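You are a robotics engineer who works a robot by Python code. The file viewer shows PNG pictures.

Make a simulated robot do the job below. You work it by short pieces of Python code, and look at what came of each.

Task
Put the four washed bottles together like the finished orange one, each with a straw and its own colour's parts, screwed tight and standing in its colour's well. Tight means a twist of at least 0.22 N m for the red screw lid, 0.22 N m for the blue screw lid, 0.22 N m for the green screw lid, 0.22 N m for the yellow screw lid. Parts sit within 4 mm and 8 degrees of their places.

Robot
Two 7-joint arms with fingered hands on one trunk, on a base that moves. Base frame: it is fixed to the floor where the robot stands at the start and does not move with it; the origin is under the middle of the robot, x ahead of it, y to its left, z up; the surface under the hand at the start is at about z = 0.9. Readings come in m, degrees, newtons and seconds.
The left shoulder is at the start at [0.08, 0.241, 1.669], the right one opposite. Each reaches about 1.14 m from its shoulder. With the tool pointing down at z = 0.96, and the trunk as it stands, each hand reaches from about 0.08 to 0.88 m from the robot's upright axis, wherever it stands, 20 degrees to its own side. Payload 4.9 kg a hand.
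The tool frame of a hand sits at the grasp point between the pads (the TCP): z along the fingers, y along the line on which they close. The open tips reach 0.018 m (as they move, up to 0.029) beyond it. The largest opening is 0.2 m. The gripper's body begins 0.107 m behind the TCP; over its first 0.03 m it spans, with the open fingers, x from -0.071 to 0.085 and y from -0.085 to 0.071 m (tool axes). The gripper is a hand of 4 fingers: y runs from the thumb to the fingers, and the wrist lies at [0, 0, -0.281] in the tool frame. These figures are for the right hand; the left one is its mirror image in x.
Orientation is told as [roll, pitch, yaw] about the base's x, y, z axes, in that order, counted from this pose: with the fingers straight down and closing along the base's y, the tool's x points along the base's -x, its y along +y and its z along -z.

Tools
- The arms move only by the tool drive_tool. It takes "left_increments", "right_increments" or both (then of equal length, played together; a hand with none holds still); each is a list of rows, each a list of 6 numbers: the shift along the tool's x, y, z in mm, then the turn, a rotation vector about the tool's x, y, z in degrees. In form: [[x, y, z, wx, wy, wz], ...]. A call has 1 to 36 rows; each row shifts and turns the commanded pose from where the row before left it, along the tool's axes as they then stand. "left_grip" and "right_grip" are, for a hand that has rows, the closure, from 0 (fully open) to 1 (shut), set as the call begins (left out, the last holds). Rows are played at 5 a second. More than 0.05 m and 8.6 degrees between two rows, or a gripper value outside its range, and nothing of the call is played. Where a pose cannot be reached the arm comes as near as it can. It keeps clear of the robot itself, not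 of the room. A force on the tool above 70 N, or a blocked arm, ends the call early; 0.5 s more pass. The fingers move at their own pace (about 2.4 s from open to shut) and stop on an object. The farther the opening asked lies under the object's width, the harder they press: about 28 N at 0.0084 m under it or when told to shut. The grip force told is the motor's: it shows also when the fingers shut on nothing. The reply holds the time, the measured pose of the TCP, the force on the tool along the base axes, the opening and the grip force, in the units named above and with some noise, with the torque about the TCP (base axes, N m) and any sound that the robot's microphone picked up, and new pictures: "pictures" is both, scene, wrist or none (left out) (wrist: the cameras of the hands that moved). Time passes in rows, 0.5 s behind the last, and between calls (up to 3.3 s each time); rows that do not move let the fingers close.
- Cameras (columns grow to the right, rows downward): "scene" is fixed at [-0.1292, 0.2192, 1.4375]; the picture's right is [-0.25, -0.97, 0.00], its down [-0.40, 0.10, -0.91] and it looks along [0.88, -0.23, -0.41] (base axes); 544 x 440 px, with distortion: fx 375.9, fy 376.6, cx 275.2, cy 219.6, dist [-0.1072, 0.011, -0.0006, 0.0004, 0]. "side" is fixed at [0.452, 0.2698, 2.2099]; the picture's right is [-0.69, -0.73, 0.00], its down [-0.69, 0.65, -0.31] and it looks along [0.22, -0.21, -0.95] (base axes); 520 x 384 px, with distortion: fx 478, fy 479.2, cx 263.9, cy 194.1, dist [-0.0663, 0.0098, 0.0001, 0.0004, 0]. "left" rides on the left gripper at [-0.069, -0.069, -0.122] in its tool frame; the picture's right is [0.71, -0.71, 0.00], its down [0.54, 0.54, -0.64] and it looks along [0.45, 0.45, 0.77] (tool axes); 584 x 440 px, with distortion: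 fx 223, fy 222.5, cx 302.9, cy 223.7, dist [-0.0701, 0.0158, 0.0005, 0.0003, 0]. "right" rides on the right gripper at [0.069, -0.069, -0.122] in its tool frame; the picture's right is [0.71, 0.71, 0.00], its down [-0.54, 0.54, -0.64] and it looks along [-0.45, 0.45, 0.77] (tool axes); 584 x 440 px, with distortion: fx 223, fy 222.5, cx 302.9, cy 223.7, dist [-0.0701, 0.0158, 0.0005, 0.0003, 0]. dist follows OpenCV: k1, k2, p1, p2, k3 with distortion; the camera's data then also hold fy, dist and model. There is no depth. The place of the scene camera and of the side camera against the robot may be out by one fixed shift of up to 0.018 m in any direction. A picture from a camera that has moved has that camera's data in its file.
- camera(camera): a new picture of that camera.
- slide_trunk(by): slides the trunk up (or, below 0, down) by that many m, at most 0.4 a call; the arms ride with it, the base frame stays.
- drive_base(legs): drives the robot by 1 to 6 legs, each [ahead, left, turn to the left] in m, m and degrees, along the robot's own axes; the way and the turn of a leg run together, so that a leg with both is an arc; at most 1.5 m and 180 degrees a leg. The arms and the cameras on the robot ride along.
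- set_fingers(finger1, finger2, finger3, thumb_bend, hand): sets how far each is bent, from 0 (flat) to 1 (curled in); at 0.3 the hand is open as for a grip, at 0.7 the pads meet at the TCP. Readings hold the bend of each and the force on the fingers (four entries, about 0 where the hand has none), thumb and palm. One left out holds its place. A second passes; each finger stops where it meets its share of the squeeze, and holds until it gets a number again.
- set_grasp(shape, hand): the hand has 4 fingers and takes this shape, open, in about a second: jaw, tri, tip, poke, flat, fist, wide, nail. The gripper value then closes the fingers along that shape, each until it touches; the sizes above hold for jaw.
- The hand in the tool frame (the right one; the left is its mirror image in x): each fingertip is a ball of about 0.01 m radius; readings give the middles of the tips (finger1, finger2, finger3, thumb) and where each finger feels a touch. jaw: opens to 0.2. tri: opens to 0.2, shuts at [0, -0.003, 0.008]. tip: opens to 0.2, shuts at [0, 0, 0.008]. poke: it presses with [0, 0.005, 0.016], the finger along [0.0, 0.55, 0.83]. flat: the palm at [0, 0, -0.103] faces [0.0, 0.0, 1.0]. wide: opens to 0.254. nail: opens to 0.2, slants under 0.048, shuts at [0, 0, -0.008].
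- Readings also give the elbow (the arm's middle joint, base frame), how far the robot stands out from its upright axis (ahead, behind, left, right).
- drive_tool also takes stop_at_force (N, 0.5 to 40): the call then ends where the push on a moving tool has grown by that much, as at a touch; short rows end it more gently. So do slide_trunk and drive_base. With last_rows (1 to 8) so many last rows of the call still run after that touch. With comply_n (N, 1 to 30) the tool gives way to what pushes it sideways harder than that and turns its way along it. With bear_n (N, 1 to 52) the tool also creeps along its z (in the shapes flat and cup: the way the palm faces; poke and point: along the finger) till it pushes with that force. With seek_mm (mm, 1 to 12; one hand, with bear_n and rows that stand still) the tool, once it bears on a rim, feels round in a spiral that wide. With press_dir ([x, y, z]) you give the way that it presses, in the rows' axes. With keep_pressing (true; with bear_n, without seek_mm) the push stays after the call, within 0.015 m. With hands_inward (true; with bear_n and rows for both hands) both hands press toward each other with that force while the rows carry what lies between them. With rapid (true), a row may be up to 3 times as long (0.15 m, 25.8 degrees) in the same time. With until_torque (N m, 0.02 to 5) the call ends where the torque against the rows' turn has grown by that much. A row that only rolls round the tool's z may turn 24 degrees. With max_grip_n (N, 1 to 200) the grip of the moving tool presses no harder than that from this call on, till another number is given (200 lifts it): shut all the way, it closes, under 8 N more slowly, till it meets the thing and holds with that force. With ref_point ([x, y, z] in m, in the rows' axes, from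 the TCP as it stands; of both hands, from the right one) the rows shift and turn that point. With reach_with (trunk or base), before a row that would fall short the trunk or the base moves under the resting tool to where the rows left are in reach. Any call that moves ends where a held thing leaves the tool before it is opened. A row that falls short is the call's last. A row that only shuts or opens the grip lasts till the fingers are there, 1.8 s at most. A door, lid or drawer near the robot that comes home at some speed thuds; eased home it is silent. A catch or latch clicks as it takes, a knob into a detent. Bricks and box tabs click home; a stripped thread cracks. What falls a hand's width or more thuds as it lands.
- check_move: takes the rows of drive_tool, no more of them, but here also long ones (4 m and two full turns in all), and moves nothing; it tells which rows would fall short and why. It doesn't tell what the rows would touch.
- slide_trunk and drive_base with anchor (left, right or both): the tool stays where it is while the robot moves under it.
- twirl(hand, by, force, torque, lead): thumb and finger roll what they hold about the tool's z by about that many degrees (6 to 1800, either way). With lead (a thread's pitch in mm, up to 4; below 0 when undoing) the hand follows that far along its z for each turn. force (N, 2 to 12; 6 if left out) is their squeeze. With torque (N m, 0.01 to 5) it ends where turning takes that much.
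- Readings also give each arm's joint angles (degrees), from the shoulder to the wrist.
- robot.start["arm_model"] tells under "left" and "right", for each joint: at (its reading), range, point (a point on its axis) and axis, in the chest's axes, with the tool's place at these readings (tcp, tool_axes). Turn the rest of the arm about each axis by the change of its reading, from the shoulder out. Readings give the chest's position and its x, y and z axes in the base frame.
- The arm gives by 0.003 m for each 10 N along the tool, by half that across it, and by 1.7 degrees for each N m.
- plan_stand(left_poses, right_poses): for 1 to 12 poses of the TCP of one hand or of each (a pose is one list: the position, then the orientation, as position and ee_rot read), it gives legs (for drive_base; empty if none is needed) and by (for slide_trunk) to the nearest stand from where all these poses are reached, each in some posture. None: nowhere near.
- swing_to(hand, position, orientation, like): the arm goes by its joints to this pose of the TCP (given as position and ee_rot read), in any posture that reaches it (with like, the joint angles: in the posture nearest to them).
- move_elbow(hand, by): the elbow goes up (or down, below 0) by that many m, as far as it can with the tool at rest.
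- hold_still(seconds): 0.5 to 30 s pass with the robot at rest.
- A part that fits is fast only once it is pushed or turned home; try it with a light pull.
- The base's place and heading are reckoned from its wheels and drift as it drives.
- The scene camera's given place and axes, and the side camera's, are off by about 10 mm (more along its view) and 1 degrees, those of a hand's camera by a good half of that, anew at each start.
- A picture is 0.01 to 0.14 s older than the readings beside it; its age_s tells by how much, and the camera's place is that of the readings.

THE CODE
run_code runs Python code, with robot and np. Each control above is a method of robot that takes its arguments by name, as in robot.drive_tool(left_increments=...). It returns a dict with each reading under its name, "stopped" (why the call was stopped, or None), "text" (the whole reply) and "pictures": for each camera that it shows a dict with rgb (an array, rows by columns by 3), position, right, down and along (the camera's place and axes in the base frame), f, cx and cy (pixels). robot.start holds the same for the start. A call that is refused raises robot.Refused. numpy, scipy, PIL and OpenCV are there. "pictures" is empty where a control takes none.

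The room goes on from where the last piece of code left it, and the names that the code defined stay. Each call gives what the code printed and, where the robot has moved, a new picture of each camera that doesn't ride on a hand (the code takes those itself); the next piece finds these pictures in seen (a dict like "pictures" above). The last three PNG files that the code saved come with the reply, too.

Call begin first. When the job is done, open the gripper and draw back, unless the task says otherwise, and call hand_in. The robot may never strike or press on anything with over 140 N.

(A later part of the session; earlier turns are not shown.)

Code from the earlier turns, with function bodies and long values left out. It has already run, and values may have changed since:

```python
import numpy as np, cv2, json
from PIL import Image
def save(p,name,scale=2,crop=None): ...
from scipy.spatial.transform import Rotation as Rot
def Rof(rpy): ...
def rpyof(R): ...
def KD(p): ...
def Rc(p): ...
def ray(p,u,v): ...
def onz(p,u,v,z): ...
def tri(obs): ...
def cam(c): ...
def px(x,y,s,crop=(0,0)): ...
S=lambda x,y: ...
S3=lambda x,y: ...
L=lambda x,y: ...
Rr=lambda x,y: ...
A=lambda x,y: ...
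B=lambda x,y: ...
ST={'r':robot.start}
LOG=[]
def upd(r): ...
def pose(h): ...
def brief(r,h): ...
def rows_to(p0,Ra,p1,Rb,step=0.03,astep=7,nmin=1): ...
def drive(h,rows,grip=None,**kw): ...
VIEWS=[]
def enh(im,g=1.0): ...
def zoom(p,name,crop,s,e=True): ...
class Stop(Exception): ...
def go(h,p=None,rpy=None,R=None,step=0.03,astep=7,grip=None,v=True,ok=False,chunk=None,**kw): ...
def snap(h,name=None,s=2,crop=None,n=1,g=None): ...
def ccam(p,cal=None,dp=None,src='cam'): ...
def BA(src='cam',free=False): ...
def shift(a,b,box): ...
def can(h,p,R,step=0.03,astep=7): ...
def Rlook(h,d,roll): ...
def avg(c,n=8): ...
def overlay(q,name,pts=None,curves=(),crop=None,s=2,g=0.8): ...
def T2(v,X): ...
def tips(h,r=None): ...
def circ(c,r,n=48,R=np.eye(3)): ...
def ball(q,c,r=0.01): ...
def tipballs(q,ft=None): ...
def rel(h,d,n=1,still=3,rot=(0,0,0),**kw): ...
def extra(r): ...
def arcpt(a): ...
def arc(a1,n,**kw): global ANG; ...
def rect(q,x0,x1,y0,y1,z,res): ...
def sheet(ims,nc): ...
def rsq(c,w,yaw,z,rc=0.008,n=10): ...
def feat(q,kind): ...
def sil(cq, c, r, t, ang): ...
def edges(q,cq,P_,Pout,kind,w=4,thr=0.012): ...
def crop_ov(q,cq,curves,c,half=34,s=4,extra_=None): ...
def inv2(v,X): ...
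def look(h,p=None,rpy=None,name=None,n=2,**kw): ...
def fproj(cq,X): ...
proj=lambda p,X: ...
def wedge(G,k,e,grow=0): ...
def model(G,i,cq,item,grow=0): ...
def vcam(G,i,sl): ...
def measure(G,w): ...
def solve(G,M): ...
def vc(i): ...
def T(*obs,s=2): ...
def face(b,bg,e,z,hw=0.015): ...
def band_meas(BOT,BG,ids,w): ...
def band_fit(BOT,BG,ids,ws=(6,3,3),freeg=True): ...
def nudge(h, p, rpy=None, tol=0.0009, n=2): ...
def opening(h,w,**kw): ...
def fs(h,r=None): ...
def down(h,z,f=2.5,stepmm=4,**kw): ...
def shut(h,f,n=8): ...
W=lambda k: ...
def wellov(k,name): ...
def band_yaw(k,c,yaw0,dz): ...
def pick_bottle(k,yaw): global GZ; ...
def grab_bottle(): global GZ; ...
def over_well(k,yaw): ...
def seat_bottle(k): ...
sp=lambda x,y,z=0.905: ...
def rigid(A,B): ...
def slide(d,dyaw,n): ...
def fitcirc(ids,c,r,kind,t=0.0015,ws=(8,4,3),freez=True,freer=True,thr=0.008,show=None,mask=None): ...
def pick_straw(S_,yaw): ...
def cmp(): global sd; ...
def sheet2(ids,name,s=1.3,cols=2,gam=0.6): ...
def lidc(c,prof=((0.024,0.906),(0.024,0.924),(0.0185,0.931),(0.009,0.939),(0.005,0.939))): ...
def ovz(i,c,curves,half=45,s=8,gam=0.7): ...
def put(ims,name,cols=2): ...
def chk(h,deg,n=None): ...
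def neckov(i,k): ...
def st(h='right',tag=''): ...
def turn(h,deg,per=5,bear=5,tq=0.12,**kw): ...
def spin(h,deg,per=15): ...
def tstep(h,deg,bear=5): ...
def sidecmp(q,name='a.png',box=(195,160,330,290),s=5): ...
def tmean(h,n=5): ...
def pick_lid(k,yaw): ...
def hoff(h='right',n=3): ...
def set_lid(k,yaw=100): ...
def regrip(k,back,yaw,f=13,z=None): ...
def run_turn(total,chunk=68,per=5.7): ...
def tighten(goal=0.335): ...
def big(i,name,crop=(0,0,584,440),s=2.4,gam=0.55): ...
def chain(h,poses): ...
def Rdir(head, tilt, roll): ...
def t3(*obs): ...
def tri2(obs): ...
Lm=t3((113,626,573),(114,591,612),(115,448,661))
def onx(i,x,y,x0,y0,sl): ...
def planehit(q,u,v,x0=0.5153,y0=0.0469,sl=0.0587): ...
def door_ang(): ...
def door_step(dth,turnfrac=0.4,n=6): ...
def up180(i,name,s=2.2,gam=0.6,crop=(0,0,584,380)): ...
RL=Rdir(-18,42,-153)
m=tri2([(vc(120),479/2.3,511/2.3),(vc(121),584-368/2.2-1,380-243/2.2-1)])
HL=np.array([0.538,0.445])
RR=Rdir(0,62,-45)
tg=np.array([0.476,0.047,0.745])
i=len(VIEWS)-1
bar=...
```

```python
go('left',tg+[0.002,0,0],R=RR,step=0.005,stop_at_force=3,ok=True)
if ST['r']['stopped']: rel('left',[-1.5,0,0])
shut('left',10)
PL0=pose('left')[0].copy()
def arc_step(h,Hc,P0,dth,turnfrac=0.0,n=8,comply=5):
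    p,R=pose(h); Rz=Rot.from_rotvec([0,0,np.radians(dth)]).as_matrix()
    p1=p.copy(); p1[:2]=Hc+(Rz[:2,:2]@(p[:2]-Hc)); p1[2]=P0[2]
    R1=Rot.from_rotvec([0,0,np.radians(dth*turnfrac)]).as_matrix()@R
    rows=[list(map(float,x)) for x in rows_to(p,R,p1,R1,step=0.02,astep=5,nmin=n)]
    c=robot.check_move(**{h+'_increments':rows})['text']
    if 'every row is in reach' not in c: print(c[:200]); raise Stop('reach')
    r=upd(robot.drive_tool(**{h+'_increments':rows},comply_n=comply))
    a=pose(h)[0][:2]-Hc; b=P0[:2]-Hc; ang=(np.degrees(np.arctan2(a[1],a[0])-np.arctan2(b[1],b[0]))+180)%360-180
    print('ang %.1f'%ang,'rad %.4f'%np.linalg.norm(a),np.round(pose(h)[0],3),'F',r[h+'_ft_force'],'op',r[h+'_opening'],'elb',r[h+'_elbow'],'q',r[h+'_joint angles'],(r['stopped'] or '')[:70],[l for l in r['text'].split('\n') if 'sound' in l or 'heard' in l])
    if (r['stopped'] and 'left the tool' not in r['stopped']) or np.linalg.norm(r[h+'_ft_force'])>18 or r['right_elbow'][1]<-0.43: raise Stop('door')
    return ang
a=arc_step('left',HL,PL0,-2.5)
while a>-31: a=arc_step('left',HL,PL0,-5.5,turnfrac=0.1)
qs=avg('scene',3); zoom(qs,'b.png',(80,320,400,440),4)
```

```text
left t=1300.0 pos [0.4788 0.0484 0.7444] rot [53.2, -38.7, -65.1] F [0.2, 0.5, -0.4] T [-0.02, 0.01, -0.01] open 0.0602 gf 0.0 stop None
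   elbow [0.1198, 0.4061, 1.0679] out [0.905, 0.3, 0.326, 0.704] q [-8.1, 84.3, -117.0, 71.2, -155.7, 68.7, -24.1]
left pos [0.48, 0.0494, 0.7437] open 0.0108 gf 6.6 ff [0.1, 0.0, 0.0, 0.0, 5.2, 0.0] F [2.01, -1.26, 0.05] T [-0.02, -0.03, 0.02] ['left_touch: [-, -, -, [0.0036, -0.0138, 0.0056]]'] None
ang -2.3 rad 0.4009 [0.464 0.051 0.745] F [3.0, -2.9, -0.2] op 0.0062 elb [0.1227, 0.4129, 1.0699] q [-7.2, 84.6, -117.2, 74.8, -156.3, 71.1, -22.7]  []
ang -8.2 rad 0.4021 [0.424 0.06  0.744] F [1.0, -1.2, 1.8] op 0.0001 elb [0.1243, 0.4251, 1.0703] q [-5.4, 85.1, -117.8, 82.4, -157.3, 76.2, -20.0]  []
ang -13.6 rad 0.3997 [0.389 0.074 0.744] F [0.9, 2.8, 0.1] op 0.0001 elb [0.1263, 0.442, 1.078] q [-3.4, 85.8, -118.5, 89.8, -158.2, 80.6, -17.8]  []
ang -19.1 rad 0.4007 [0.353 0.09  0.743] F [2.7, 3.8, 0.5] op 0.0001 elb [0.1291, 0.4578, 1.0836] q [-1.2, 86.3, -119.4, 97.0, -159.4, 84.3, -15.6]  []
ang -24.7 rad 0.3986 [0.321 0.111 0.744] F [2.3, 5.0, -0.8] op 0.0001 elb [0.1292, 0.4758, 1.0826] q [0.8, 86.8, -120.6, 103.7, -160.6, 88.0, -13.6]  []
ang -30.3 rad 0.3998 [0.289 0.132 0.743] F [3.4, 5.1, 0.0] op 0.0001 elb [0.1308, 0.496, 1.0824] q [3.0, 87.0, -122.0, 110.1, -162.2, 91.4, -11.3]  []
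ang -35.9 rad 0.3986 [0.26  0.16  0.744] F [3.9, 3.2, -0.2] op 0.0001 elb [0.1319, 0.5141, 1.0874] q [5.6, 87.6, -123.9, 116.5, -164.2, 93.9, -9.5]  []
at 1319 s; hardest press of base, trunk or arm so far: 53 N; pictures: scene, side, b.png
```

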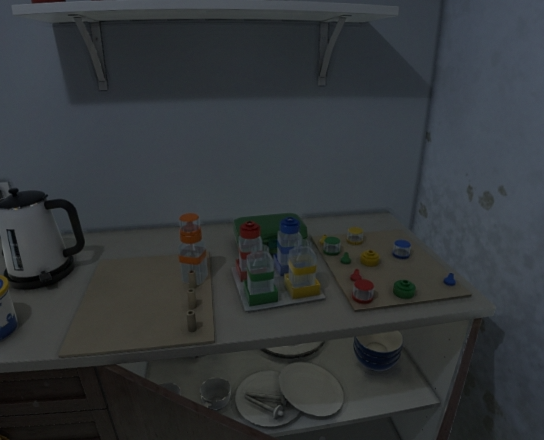

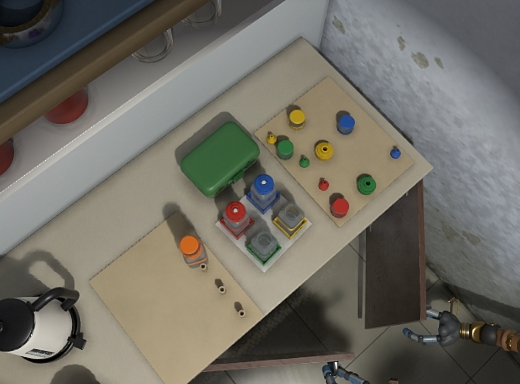

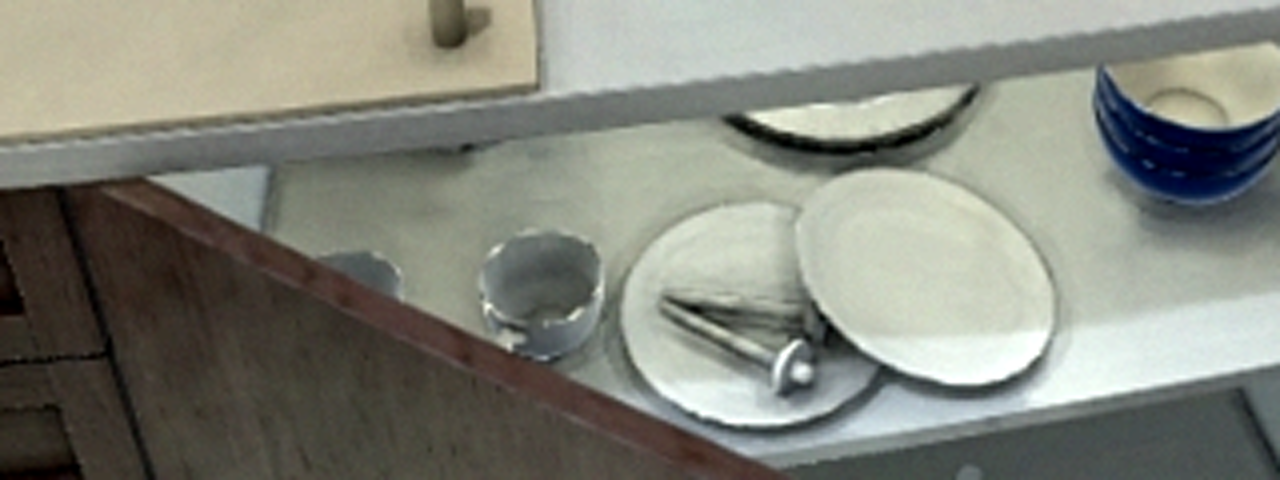

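```python
CUP0=qs
zoom(qs,'a.png',(215,350,355,440),9)
opening('left',0.06); fs('left')
p,R=pose('left'); print(np.round(R[:,2],2))
print(chain('left',[(p+[-0.05,0.01,0],R)])[:200])
print(chain('left',[(p+[-0.05,0.01,0],Rdir(0,56,-45))])[:200])
print(chain('left',[(p+[-0.05,0.01,0],Rdir(0,56,-45)),((0.19,0.17,0.93),Rdir(0,20,-45)),((0.25,0.15,0.93),Rof((0,0,-45)))])[:200])
```

```text
left pos [0.2601, 0.1596, 0.7436] open 0.0604 gf 0.0 ff [0.0, 0.0, 0.0, 0.0, 0.1, 0.0] F [0.53, 0.58, 0.19] T [0.04, 0.02, 0.03] [] None
[ 0.88 -0.05 -0.47]
every row is in reach
left fingertips at the last pose, as now bent (base frame): [[0.228, 0.138, 0.766], [0.232, 0.194, 0.765], [0.205, 0.196, 0.716], [0.202, 0.14, 0.716]]
every row is in reach
left fingertips at the last pose, as now bent (base frame): [[0.232, 0.139, 0.764], [0.232, 0.195, 0.763], [0.201, 0.196, 0.716], [0.2, 0.139, 0.717]]
every row is in reach
left fingertips at the last pose, as now bent (base frame): [[0.278, 0.121, 0.923], [0.277, 0.177, 0.923], [0.221, 0.178, 0.923], [0.221, 0.121, 0.923]]
at 1321 s; hardest press of base, trunk or arm so far: 53 N; pictures: scene, side, a.png
```

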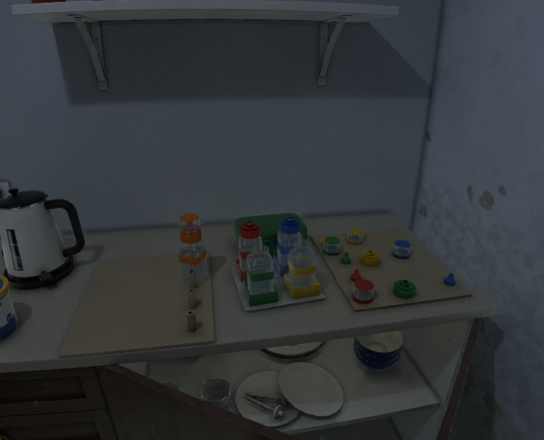

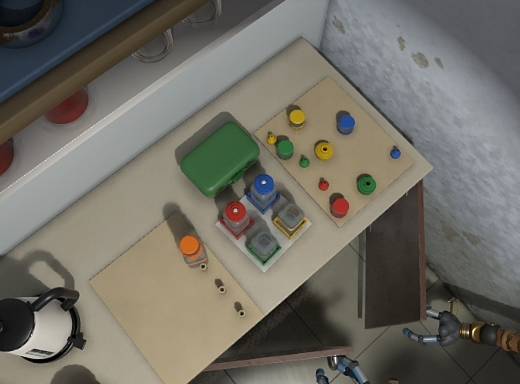

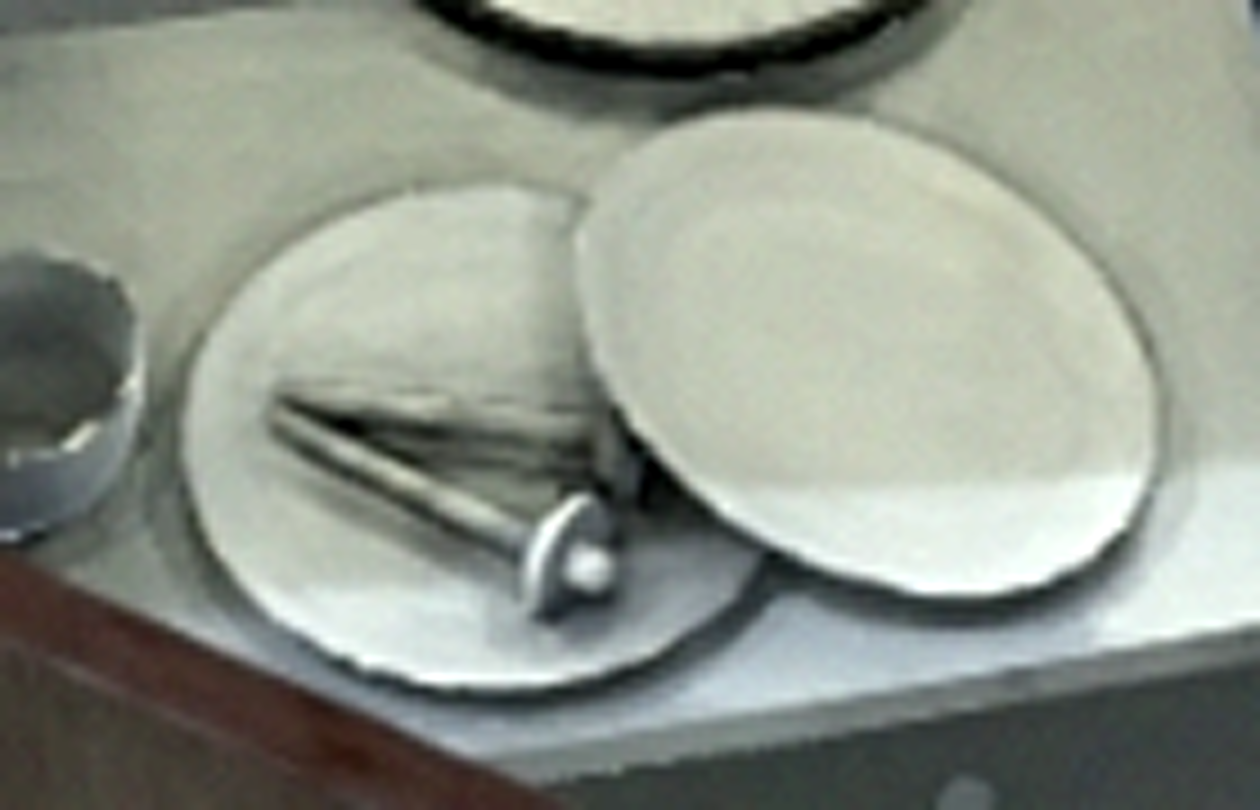

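```python
p,R=pose('left')
go('left',p+[-0.06,0.01,0],R=Rdir(0,56,-45),step=0.008,stop_at_force=4)
go('left',(0.15,0.17,0.80),R=Rdir(0,45,-45),stop_at_force=6)
go('left',(0.16,0.17,0.94),R=Rdir(0,20,-45),stop_at_force=6)
go('left',(0.2,0.3,0.96),(0,0,-45))
opening('left',0.0)
q=avg('side',2); zoom(q,'a.png',(170,240,470,384),4)
```

```text
left t=1324.4 pos [0.1999 0.1689 0.7441] rot [46.3, -36.3, -61.3] F [-0.6, 0.4, 1.0] T [0.0, 0.03, -0.01] open 0.0603 gf 0.1 stop None
   elbow [0.1301, 0.4868, 1.1176] out [0.63, 0.3, 0.319, 0.704] q [1.8, 91.3, -124.7, 122.6, -153.4, 97.7, -1.2]
left t=1327.8 pos [0.1503 0.1689 0.801 ] rot [35.2, -29.9, -54.4] F [-0.5, 0.0, 0.0] T [0.01, 0.01, 0.01] open 0.0603 gf 0.0 stop None
   elbow [0.1342, 0.5082, 1.1548] out [0.611, 0.3, 0.334, 0.704] q [5.5, 95.4, -112.9, 129.7, -136.8, 96.9, -5.7]
left t=1333.8 pos [0.1607 0.1704 0.9394] rot [14.4, -13.9, -46.9] F [-0.4, -0.2, -1.0] T [0.03, 0.01, 0.02] open 0.0603 gf 0.1 stop None
   elbow [0.114, 0.5821, 1.232] out [0.606, 0.3, 0.386, 0.703] q [15.9, 102.6, -88.1, 119.8, -97.6, 90.0, -31.3]
left t=1335.3 pos [0.1961 0.2997 0.9584] rot [-0.1, -0.4, -45.0] F [0.0, -1.1, 0.7] T [0.0, 0.03, 0.0] open 0.0604 gf 0.1 stop None
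   elbow [0.0794, 0.6995, 1.1994] out [0.663, 0.3, 0.506, 0.704] q [31.6, 98.8, -81.8, 111.1, -79.2, 93.9, -55.2]
at 1339 s; hardest press of base, trunk or arm so far: 53 N; pictures: scene, side, a.png
```

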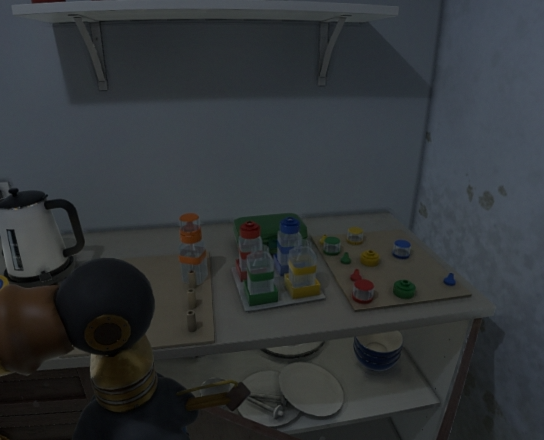

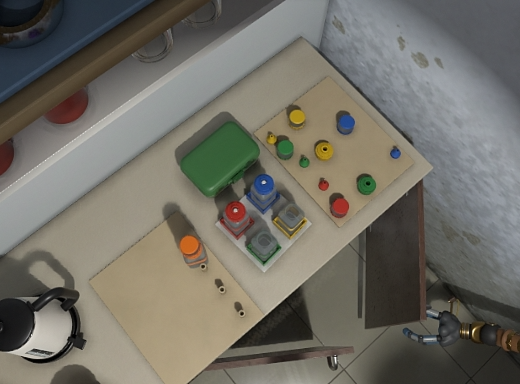

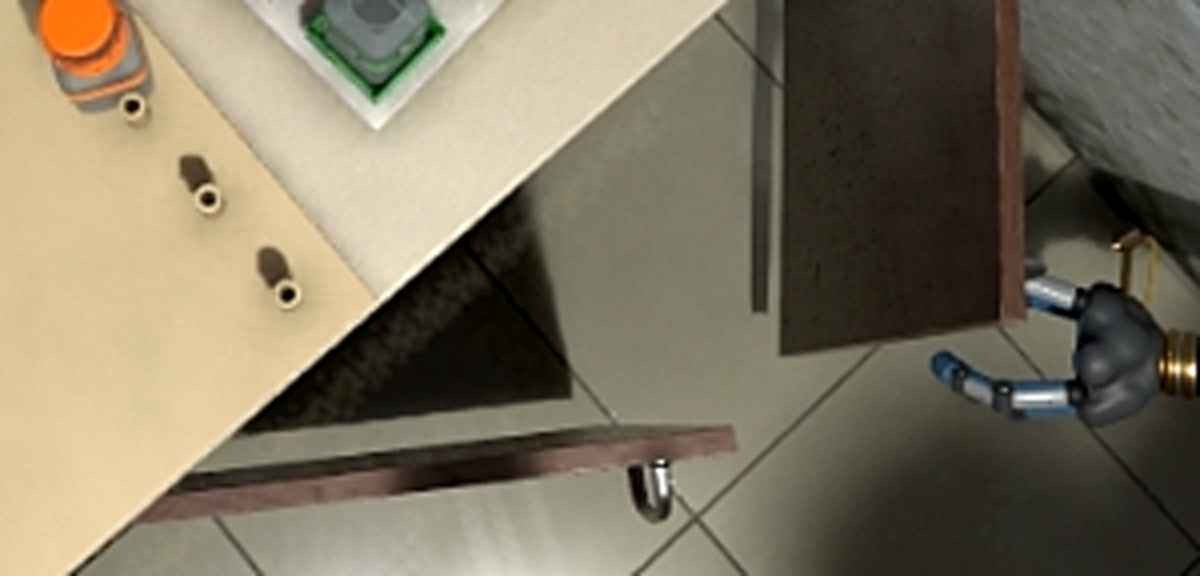

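```python
sd_=q; c1=onz(sd_,353.5,352.5,0.855)-[0.011,0.010,0]; c2=onz(sd_,170+200/4,240+512/4,0.855)-[0.011,0.010,0]; print(c1,c2, np.degrees(np.arctan2(*(c1-c2)[1::-1])), np.degrees(np.arctan2(*(c1[:2]-HL)[::-1])), np.linalg.norm(c1[:2]-HL))
def dpt(Hc,head,rad,z): return np.array([Hc[0]+rad*np.cos(np.radians(head)),Hc[1]+rad*np.sin(np.radians(head)),z])
h0=np.degrees(np.arctan2(*(c1[:2]-HL)[::-1]))+11.5
print(h0,dpt(HL,h0,0.38,0.83))
go('left',dpt(HL,h0,0.38,0.96),(0,0,-45))
r=down('left',0.835,f=3,stepmm=5); st('left')
assert not r['stopped']
hh=h0
while hh>-168:
    hh-=6
    go('left',dpt(HL,hh,0.38,0.835),(0,0,-45),step=0.008,v=False,stop_at_force=10)
    print(round(hh),np.round(pose('left')[0],3),ST['r']['left_ft_force'],ST['r']['left_elbow'])
```

```text
[0.266  0.0907 0.855 ] [0.4861 0.3798 0.855 ] -127.27845623078082 -127.51578769516398 0.44665950779643154
-116.01578769516398 [0.3713 0.1035 0.83  ]
left t=1341.5 pos [0.3741 0.1046 0.9603] rot [-0.4, 0.4, -44.9] F [0.5, 1.1, 0.9] T [0.02, -0.01, -0.01] open 0.0 gf 10.3 stop None
   elbow [0.1217, 0.436, 1.1962] out [0.84, 0.3, 0.32, 0.705] q [-3.4, 98.7, -88.6, 55.4, -83.3, 96.1, -76.3]
 p [0.3753 0.1054 0.835 ] rpy [ -0.2   0.2 -44.9] F [0.1, 1.8, -0.2] T [0.01, 0.02, 0.01] op 0.0 gf 10.3 [] 
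-122 [0.336 0.122 0.834] [-0.4, 0.4, -1.1] [0.1337, 0.4879, 1.1322]
-128 [0.304 0.145 0.835] [-1.0, 1.2, -0.3] [0.1325, 0.526, 1.1321]
-134 [0.275 0.174 0.836] [0.2, -0.4, 0.2] [0.1302, 0.5666, 1.1349]
-140 [0.244 0.199 0.835] [-0.9, -0.2, -0.8] [0.1217, 0.6001, 1.1362]
-146 [0.223 0.234 0.836] [0.8, 1.0, -0.2] [0.1112, 0.6347, 1.137]
-152 [0.204 0.264 0.834] [-0.1, 0.6, -0.4] [0.0985, 0.6708, 1.1405]
-158 [0.186 0.305 0.834] [0.3, 0.5, -0.4] [0.0823, 0.7081, 1.1376]
-164 [0.171 0.341 0.836] [-0.5, -0.4, 0.3] [0.0632, 0.7407, 1.1381]
-170 [0.164 0.378 0.836] [0.4, 0.2, 0.4] [0.0384, 0.7752, 1.1369]
at 1368 s; hardest press of base, trunk or arm so far: 53 N; pictures: scene, side
```

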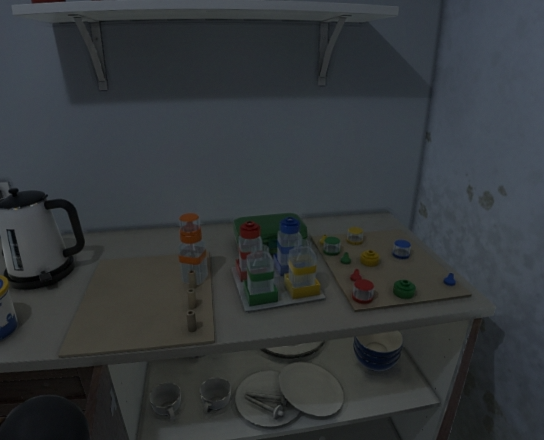

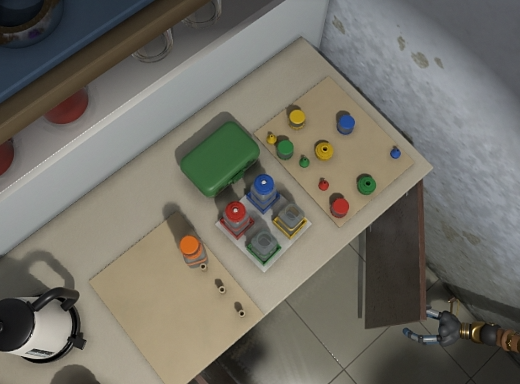

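```python
go('left',(0.2,0.27,0.84),(0,0,-45),v=False)
opening('left',0.2)
go('left',(0.27,0.2,0.72),R=Rdir(-10,25,-100))
RL=Rdir(-10,35,-145)
go('left',(0.38,0.20,0.60),R=RL,stop_at_force=6)
q=look('left',n=3); ia=len(VIEWS)-1; up180(ia,'a.png')
go('left',(0.38,0.05,0.60),R=RL,stop_at_force=6)
q=look('left',n=3); ib=len(VIEWS)-1; up180(ib,'b.png'); print(ia,ib)
```

```text
left t=1375.3 pos [0.2692 0.1971 0.7187] rot [25.2, 0.2, -100.2] F [0.5, 0.4, -0.1] T [0.01, -0.04, -0.03] open 0.1995 gf 0.1 stop None
   elbow [0.1182, 0.6083, 1.1163] out [0.778, 0.3, 0.418, 0.703] q [18.4, 90.0, -110.3, 109.6, -124.0, 69.3, -89.2]
left t=1382.2 pos [0.3785 0.201  0.6012] rot [26.4, 23.5, -139.1] F [0.3, 0.5, -0.5] T [0.02, -0.01, -0.01] open 0.1995 gf 0.0 stop None
   elbow [0.1281, 0.5472, 1.0854] out [0.87, 0.3, 0.366, 0.704] q [9.8, 87.6, -127.4, 90.0, -138.3, 49.6, -124.1]
view 123 [0.38   0.2028 0.6008] [  26.4317   23.4337 -139.0909]
left t=1389.6 pos [0.3821 0.05   0.5978] rot [25.9, 23.8, -139.3] F [0.1, 0.7, -0.4] T [0.0, 0.01, 0.02] open 0.1995 gf 0.1 stop None
   elbow [0.1192, 0.4125, 1.0559] out [0.871, 0.3, 0.325, 0.704] q [-7.6, 83.2, -122.9, 71.8, -129.2, 51.9, -129.4]
view 124 [0.382  0.0527 0.5967] [  26.0647   23.8225 -139.3219]
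123 124
at 1391 s; hardest press of base, trunk or arm so far: 53 N; pictures: scene, side, a.png, b.png
```

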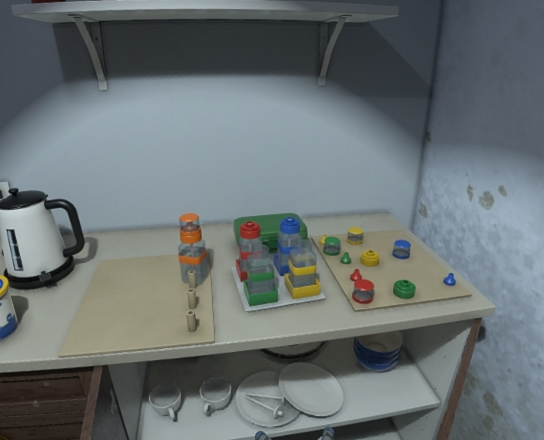

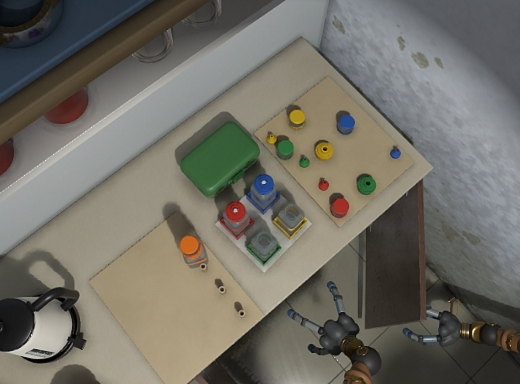

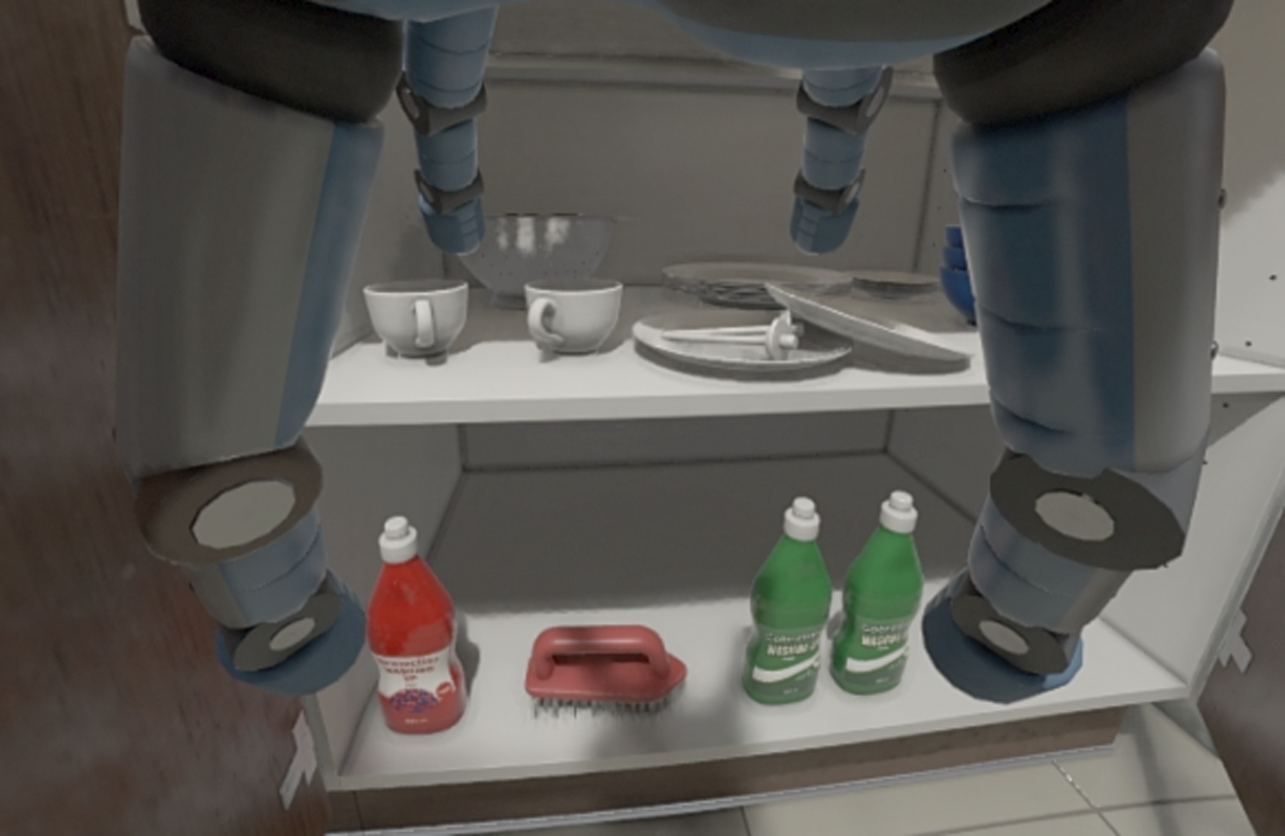

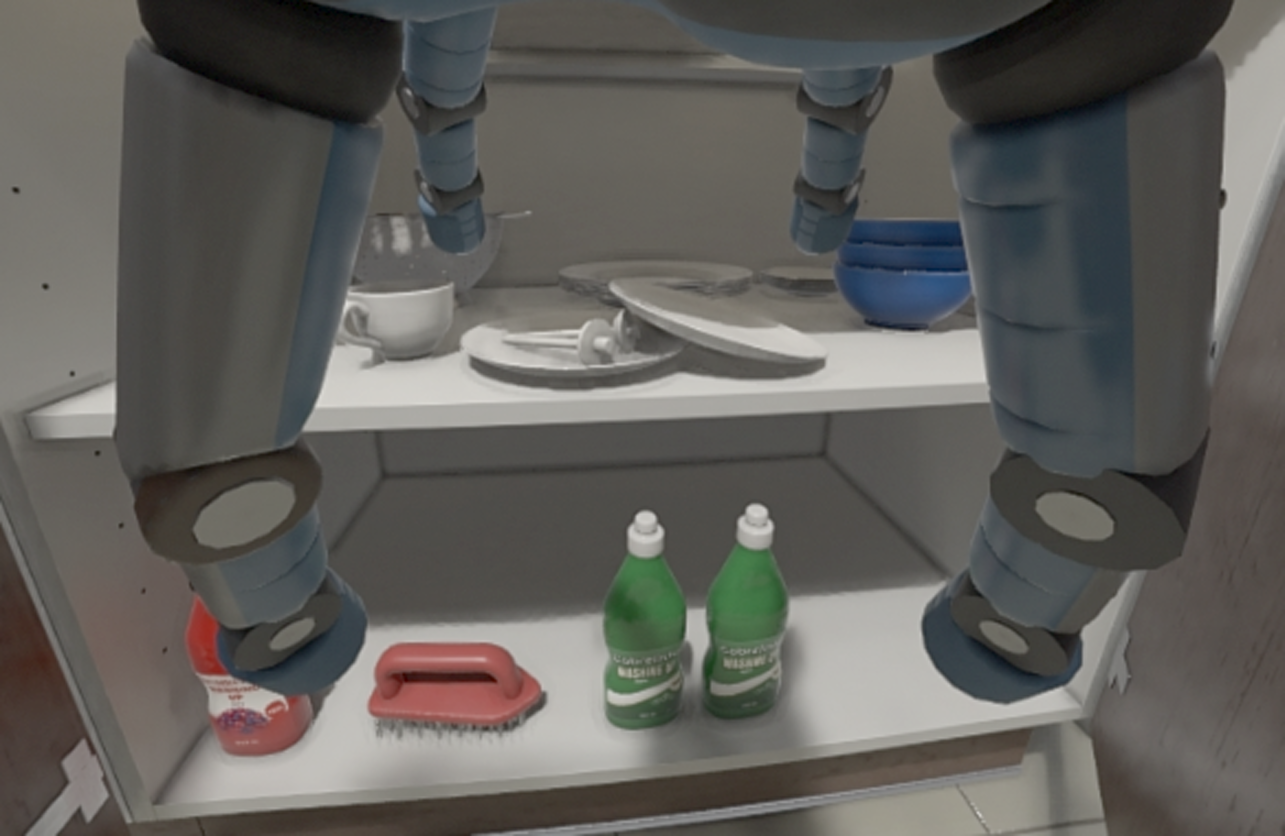

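```python
def zz(i,box,s,gam=1.0,flip=True):
    im=np.asarray(VIEWS[i]['rgb'],float)[box[1]:box[3],box[0]:box[2]]
    lo,hi=np.percentile(im,0.5),np.percentile(im,99.8); im=(255*((im-lo)/(hi-lo)).clip(0,1)**gam).astype(np.uint8)
    im=cv2.resize(im,None,fx=s,fy=s,interpolation=cv2.INTER_CUBIC)
    ZB[i]=(box,s,flip)
    return np.ascontiguousarray(im[::-1,::-1]) if flip else im
ZB={}
def zp(i,x,y):
    box,s,flip=ZB[i]
    if flip: x=(box[2]-box[0])*s-1-x; y=(box[3]-box[1])*s-1-y
    return (vc(i),box[0]+(x+.5)/s-.5,box[1]+(y+.5)/s-.5)
put([zz(123,(135,195,305,265),8),zz(124,(205,195,375,265),8)],'a.png',1)
```

```text
at 1391 s; hardest press of base, trunk or arm so far: 53 N; pictures: a.png
```

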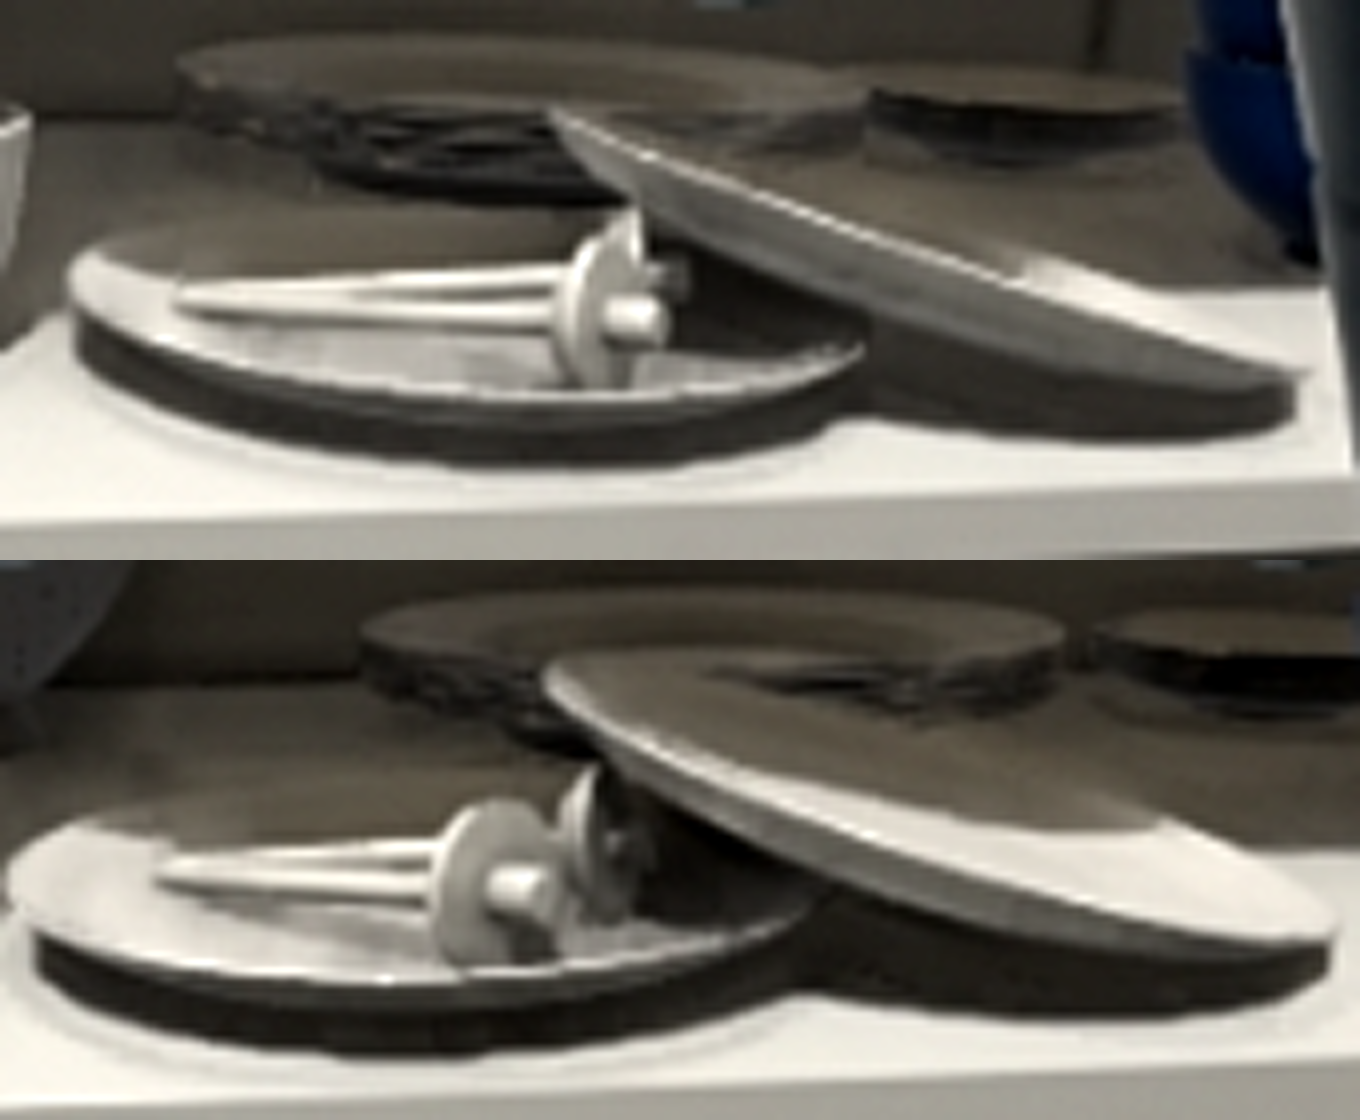

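```python
def t2(a,b): return tri2([zp(123,*a),zp(124,b[0],b[1]-560)])
print('tip1',t2((175,301),(155,876)))
print('nub1 end',t2((660,322),(543,892)))
print('disc1 top',t2((600,238),(493,800)))
print('disc2 top',t2((635,207),(598,765)))
print('nub2 end',t2((686,278),(645,842)))
print('lean plate high end',t2((552,108),(548,675)))
# shelf front edge: upper edge points in both views
def lineplane(i,pts,z): return [np.round(onz(zp(i,*p)[0],zp(i,*p)[1],zp(i,*p)[2],z),4) for p in pts]
for z in (0.47,0.48,0.49): print(z,lineplane(123,[(10,528),(1300,480)],z),lineplane(124,[(10,1110-560),(1300,1062-560)],z))
def up(i,x,y): return (vc(i),584-(x+.5)/2.2-.5,380-(y+.5)/2.2-.5)
print('cup top L/R', tri2([up(123,622,285),up(124,453,286)]), 'shelf right corner', tri2([up(121,975,443),up(123,1283,372)]))
print('hinge R', tri2([up(123,1230,640),up(124,1120,662)]),'hinge L',tri2([up(123,302,735),up(124,85,765)]))
```

```text
tip1 [0.6747 0.1193 0.5305]
nub1 end [0.5781 0.0353 0.5479]
disc1 top [0.5931 0.0435 0.5638]
disc2 top [0.6307 0.0151 0.5628]
nub2 end [0.6185 0.0064 0.5474]
lean plate high end [0.667  0.0213 0.5803]
0.47 [array([0.6747, 0.1628, 0.47  ]), array([ 0.6537, -0.2261,  0.47  ])] [array([0.6733, 0.1595, 0.47  ]), array([ 0.6505, -0.1827,  0.47  ])]
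0.48 [array([0.6495, 0.1668, 0.48  ]), array([ 0.6297, -0.2   ,  0.48  ])] [array([0.6479, 0.155 , 0.48  ]), array([ 0.6264, -0.1673,  0.48  ])]
0.49 [array([0.6244, 0.1708, 0.49  ]), array([ 0.6058, -0.1738,  0.49  ])] [array([0.6224, 0.1506, 0.49  ]), array([ 0.6023, -0.1518,  0.49  ])]
cup top L/R [0.674  0.1583 0.5801] shelf right corner [ 0.5355 -0.4566  0.5104]
hinge R [ 0.4858 -0.4211  0.25  ] hinge L [0.5298 0.4276 0.2614]
at 1391 s; hardest press of base, trunk or arm so far: 53 N; pictures: none, as the robot has not moved
```

```python
go('left',(0.25,0.12,0.66),R=Rdir(-10,30,-100),v=False)
r=upd(robot.slide_trunk(by=0.3,stop_at_force=8)); print(r['stopped'],pose('left')[0],pose('right')[0])
r=upd(robot.slide_trunk(by=0.33,stop_at_force=8)); print(r['stopped'],pose('left')[0],pose('right')[0],r['chest position'],r['trunk travel left (down, up)'],r['right_elbow'],r['right_joint angles'])
cz=r['chest position'][2]; dz=cz-1.49; dx=-0.39+0.18
WP=[((0.40+dx,-0.08,0.76+dz),Rdir(14,64,59)),((0.36+dx,-0.11,0.83+dz),Rdir(12,45,57)),((0.342+dx,-0.13,0.90+dz),Rdir(10,25,55)),((0.33+dx,-0.2,1.05+dz),Rof((0,0,55)))]
print(chain('right',WP)[:250])
```

```text
None [0.2502 0.1171 0.9618] [ 0.1217 -0.2016  0.6856]
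None [0.2492 0.1168 1.2905] [ 0.1217 -0.1997  1.016 ] [-0.3867, 0.2528, 1.759] [-0.778, 0.062] [-0.2892, -0.352, 1.5026] [91.1, 59.7, -146.8, 70.3, -155.7, -36.9, 66.6]
every row is in reach
right fingertips at the last pose, as now bent (base frame): [[0.097, -0.233, 1.312], [0.087, -0.178, 1.312], [0.142, -0.168, 1.312], [0.152, -0.223, 1.312]]
at 1433 s; hardest press of base, trunk or arm so far: 53 N; pictures: scene, side
```

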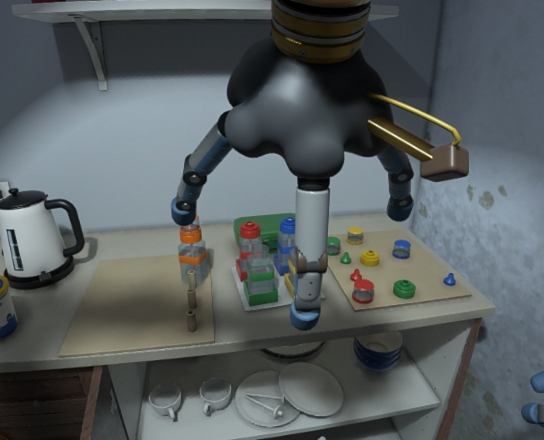

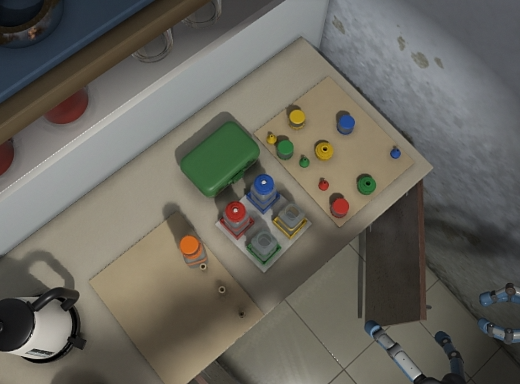

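```python
opening('left',0.06)
go('left',(0.25,0.25,1.29),R=Rdir(-10,30,-100),v=False)
for p_,R_ in WP: go('right',p_,R=R_)
print(chain('right',[((0.16,-0.17,1.62),Rof((0,0,0)))])[:200])
```

```text
right t=1440.1 pos [ 0.1889 -0.082   1.0298] rot [-55.0, -39.7, 80.1] F [-0.4, -0.3, 0.6] T [-0.03, 0.0, 0.0] open 0.059 gf 0.1 stop None
   elbow [-0.3644, -0.2603, 1.4107] out [0.703, 0.3, 0.47, 0.609] q [106.9, 42.9, -140.7, 88.5, -94.1, -11.7, -4.4]
right t=1441.7 pos [ 0.1506 -0.109   1.0996] rot [-35.8, -30.0, 67.1] F [0.3, 0.0, 0.2] T [0.0, 0.01, 0.0] open 0.059 gf 0.0 stop None
   elbow [-0.2453, -0.3866, 1.573] out [0.703, 0.3, 0.47, 0.732] q [85.0, 70.1, -146.6, 111.2, -23.3, -33.3, -42.0]
right t=1443.5 pos [ 0.1347 -0.1315  1.1685] rot [-18.3, -17.2, 57.7] F [-0.2, -0.2, -0.5] T [-0.04, 0.01, 0.01] open 0.059 gf 0.0 stop None
   elbow [-0.1064, -0.3835, 1.7483] out [0.702, 0.3, 0.471, 0.737] q [66.7, 92.9, -146.9, 121.6, 14.9, -36.1, -43.6]
right t=1446.1 pos [ 0.1228 -0.1464  1.2179] rot [-11.6, -11.9, 56.0] F [-0.9, 0.2, -0.7] T [0.04, 0.01, -0.01] open 0.059 gf 0.0 stop stopped in row 2 (right hand): the arm was blocked (forearm on something outside); the commanded pose is now the measured one
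   elbow [-0.095, -0.3716, 1.8198] out [0.701, 0.3, 0.472, 0.729] q [64.8, 102.0, -144.3, 124.3, 38.0, -32.5, -57.1]
ht_elbow: [-0.095, -0.3716, 1.8198]
right joints allow a turn about the tool's z of: [290.0, -120.0]
the right forearm leant on something, up to 83 N
trunk travel left (down, up): [-0.777, 0.063]
robot x, y, heading: [-0.3943, 0.2589, 0.8]
stands out: [0.701, 0.3, 0.472, 0.729]
chest position: [-0.385, 0.2549, 1.7596]
chest axes: [[0.9999, 0.0116, -0.0039], [-0.0116, 0.9999, 0.0018], [0.004, -0.0017, 1.0]]
hardest press of base, trunk or arm so far: 82 N
stops so far: 3
stopped in row 2 (right hand): the arm was blocked (forearm on something outside); the commanded pose is now the measured one
Traceback (most recent call last):
  File "code160", line 3, in <module>
    for p_,R_ in WP: go('right',p_,R=R_)
                     ~~^^^^^^^^^^^^^^^^^
  File "code15", line 21, in go
    if r['stopped'] and not ok: print(r['text'][-600:]); raise Stop(r['stopped'])
                                                         ^^^^^^^^^^^^^^^^^^^^^^^^
Stop: stopped in row 2 (right hand): the arm was blocked (forearm on something outside); the commanded pose is now the measured one
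at 1446 s; hardest press of base, trunk or arm so far: 82 N; pictures: scene, side
```

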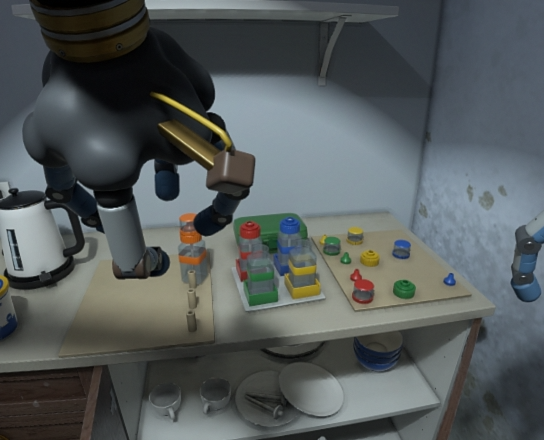

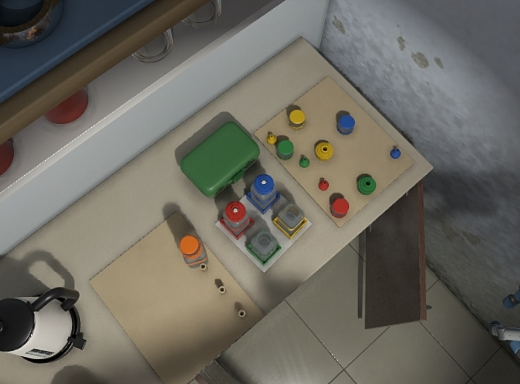

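```python
r=upd(robot.slide_trunk(by=-0.12,stop_at_force=8)); print(r['stopped'],pose('left')[0],pose('right')[0],r['right_elbow'],[l for l in r['text'].split('\n') if 'leant' in l or 'sound' in l or 'heard' in l])
print([l for t in LOG[-6:] for l in (t if isinstance(t,str) else str(t)).split('\n') if 'sound' in l or 'heard' in l or 'thud' in l][:5])
opening('left',0.2)
for head,tilt in ((-60,60),(-70,70),(-50,70)):
    print(head,tilt,chain('left',[((0.2,0.3,1.35),Rdir(head,30,head-135+30)),((0.2,0.25,1.45),Rdir(head,tilt,head-135+30))])[:160].replace('\n',' '))
```

```text
None [0.2478 0.2497 1.174 ] [ 0.1234 -0.1456  1.0963] [-0.0972, -0.3687, 1.6995] []
[]
-60 60 every row is in reach left fingertips at the last pose, as now bent (base frame): [[0.105, 0.203, 1.42], [0.206, 0.184, 1.537], [0.303, 0.285, 1.47], [0.202, 0.
-70 70 left hand would fall short: row 1, 2 (row 1: joint 2, 7 at its end (1 is at the shoulder); short by 0.015 m and 6.0 degrees; another posture of the arm reaches 
-50 70 every row is in reach left fingertips at the last pose, as now bent (base frame): [[0.118, 0.183, 1.419], [0.207, 0.198, 1.546], [0.293, 0.305, 1.473], [0.204,
at 1457 s; hardest press of base, trunk or arm so far: 82 N; pictures: scene, side
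```

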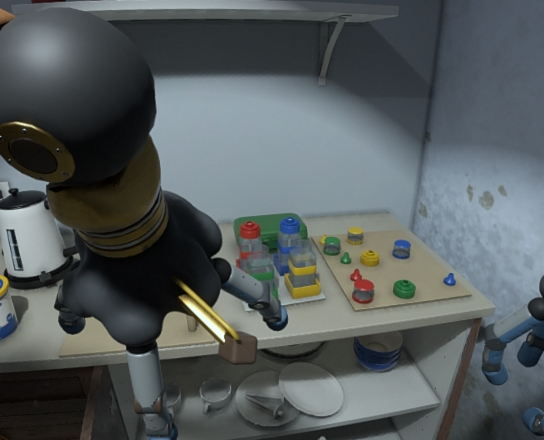

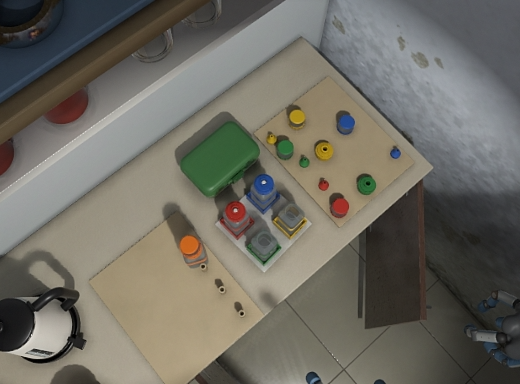

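```python
print(ST['r']['left_joint angles'])
seq=[((0.22,0.3,1.25),Rof((0,0,-20))),((0.22,0.3,1.25),Rof((0,0,70))),((0.22,0.3,1.33),Rdir(-60,30,105)),((0.2,0.25,1.42),Rdir(-60,65,110))]
t=chain('left',seq); print(t[:200])
if 'every row' in t:
    for p_,R_ in seq: go('left',p_,R=R_)
    q=look('left',n=3); big(len(VIEWS)-1,'a.png',s=2,gam=0.6); print(q['along'],q['down'])
```

```text
[24.8, 85.3, -117.1, 116.4, -139.8, 69.1, -82.7]
every row is in reach
left fingertips at the last pose, as now bent (base frame): [[0.198, 0.293, 1.317], [0.106, 0.197, 1.398], [0.21, 0.195, 1.514], [0.302, 0.291, 1.433]]
left t=1459.6 pos [0.2219 0.3007 1.2503] rot [-0.1, -0.1, -19.7] F [-0.3, 0.5, 0.3] T [0.03, 0.01, -0.02] open 0.1999 gf 0.1 stop None
   elbow [0.0782, 0.6943, 1.5373] out [0.732, 0.3, 0.499, 0.728] q [31.1, 77.4, -93.4, 107.6, -103.4, 90.4, -33.5]
left t=1462.7 pos [0.2192 0.3    1.2498] rot [0.1, -0.3, 69.6] F [-0.2, 0.6, -0.8] T [0.01, 0.04, -0.01] open 0.1999 gf 0.0 stop None
   elbow [0.0576, 0.6825, 1.4828] out [0.73, 0.3, 0.496, 0.728] q [30.9, 69.0, -87.0, 107.6, -109.5, 99.1, 53.5]
left t=1465.2 pos [0.219 0.301 1.329] rot [-8.3, 29.2, 103.1] F [-0.1, 0.3, -0.2] T [0.01, -0.02, -0.01] open 0.1999 gf 0.0 stop None
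   elbow [-0.0383, 0.756, 1.3937] out [0.733, 0.3, 0.579, 0.727] q [47.8, 55.6, -77.6, 125.5, -117.7, 88.0, 81.5]
left t=1467.0 pos [0.1997 0.2497 1.4189] rot [-20.9, 62.7, 97.1] F [-0.4, -0.3, -0.1] T [0.03, 0.01, 0.01] open 0.1999 gf 0.0 stop None
   elbow [-0.1471, 0.7171, 1.2822] out [0.709, 0.3, 0.54, 0.727] q [59.7, 36.4, -78.2, 136.6, -124.0, 67.4, 75.6]
view 125 [0.199  0.2503 1.4178] [-20.7409  62.6313  97.0968]
[-0.0305 -0.9995  0.0003] [-0.7427  0.0229  0.6692]
at 1468 s; hardest press of base, trunk or arm so far: 82 N; pictures: scene, side, a.png
```

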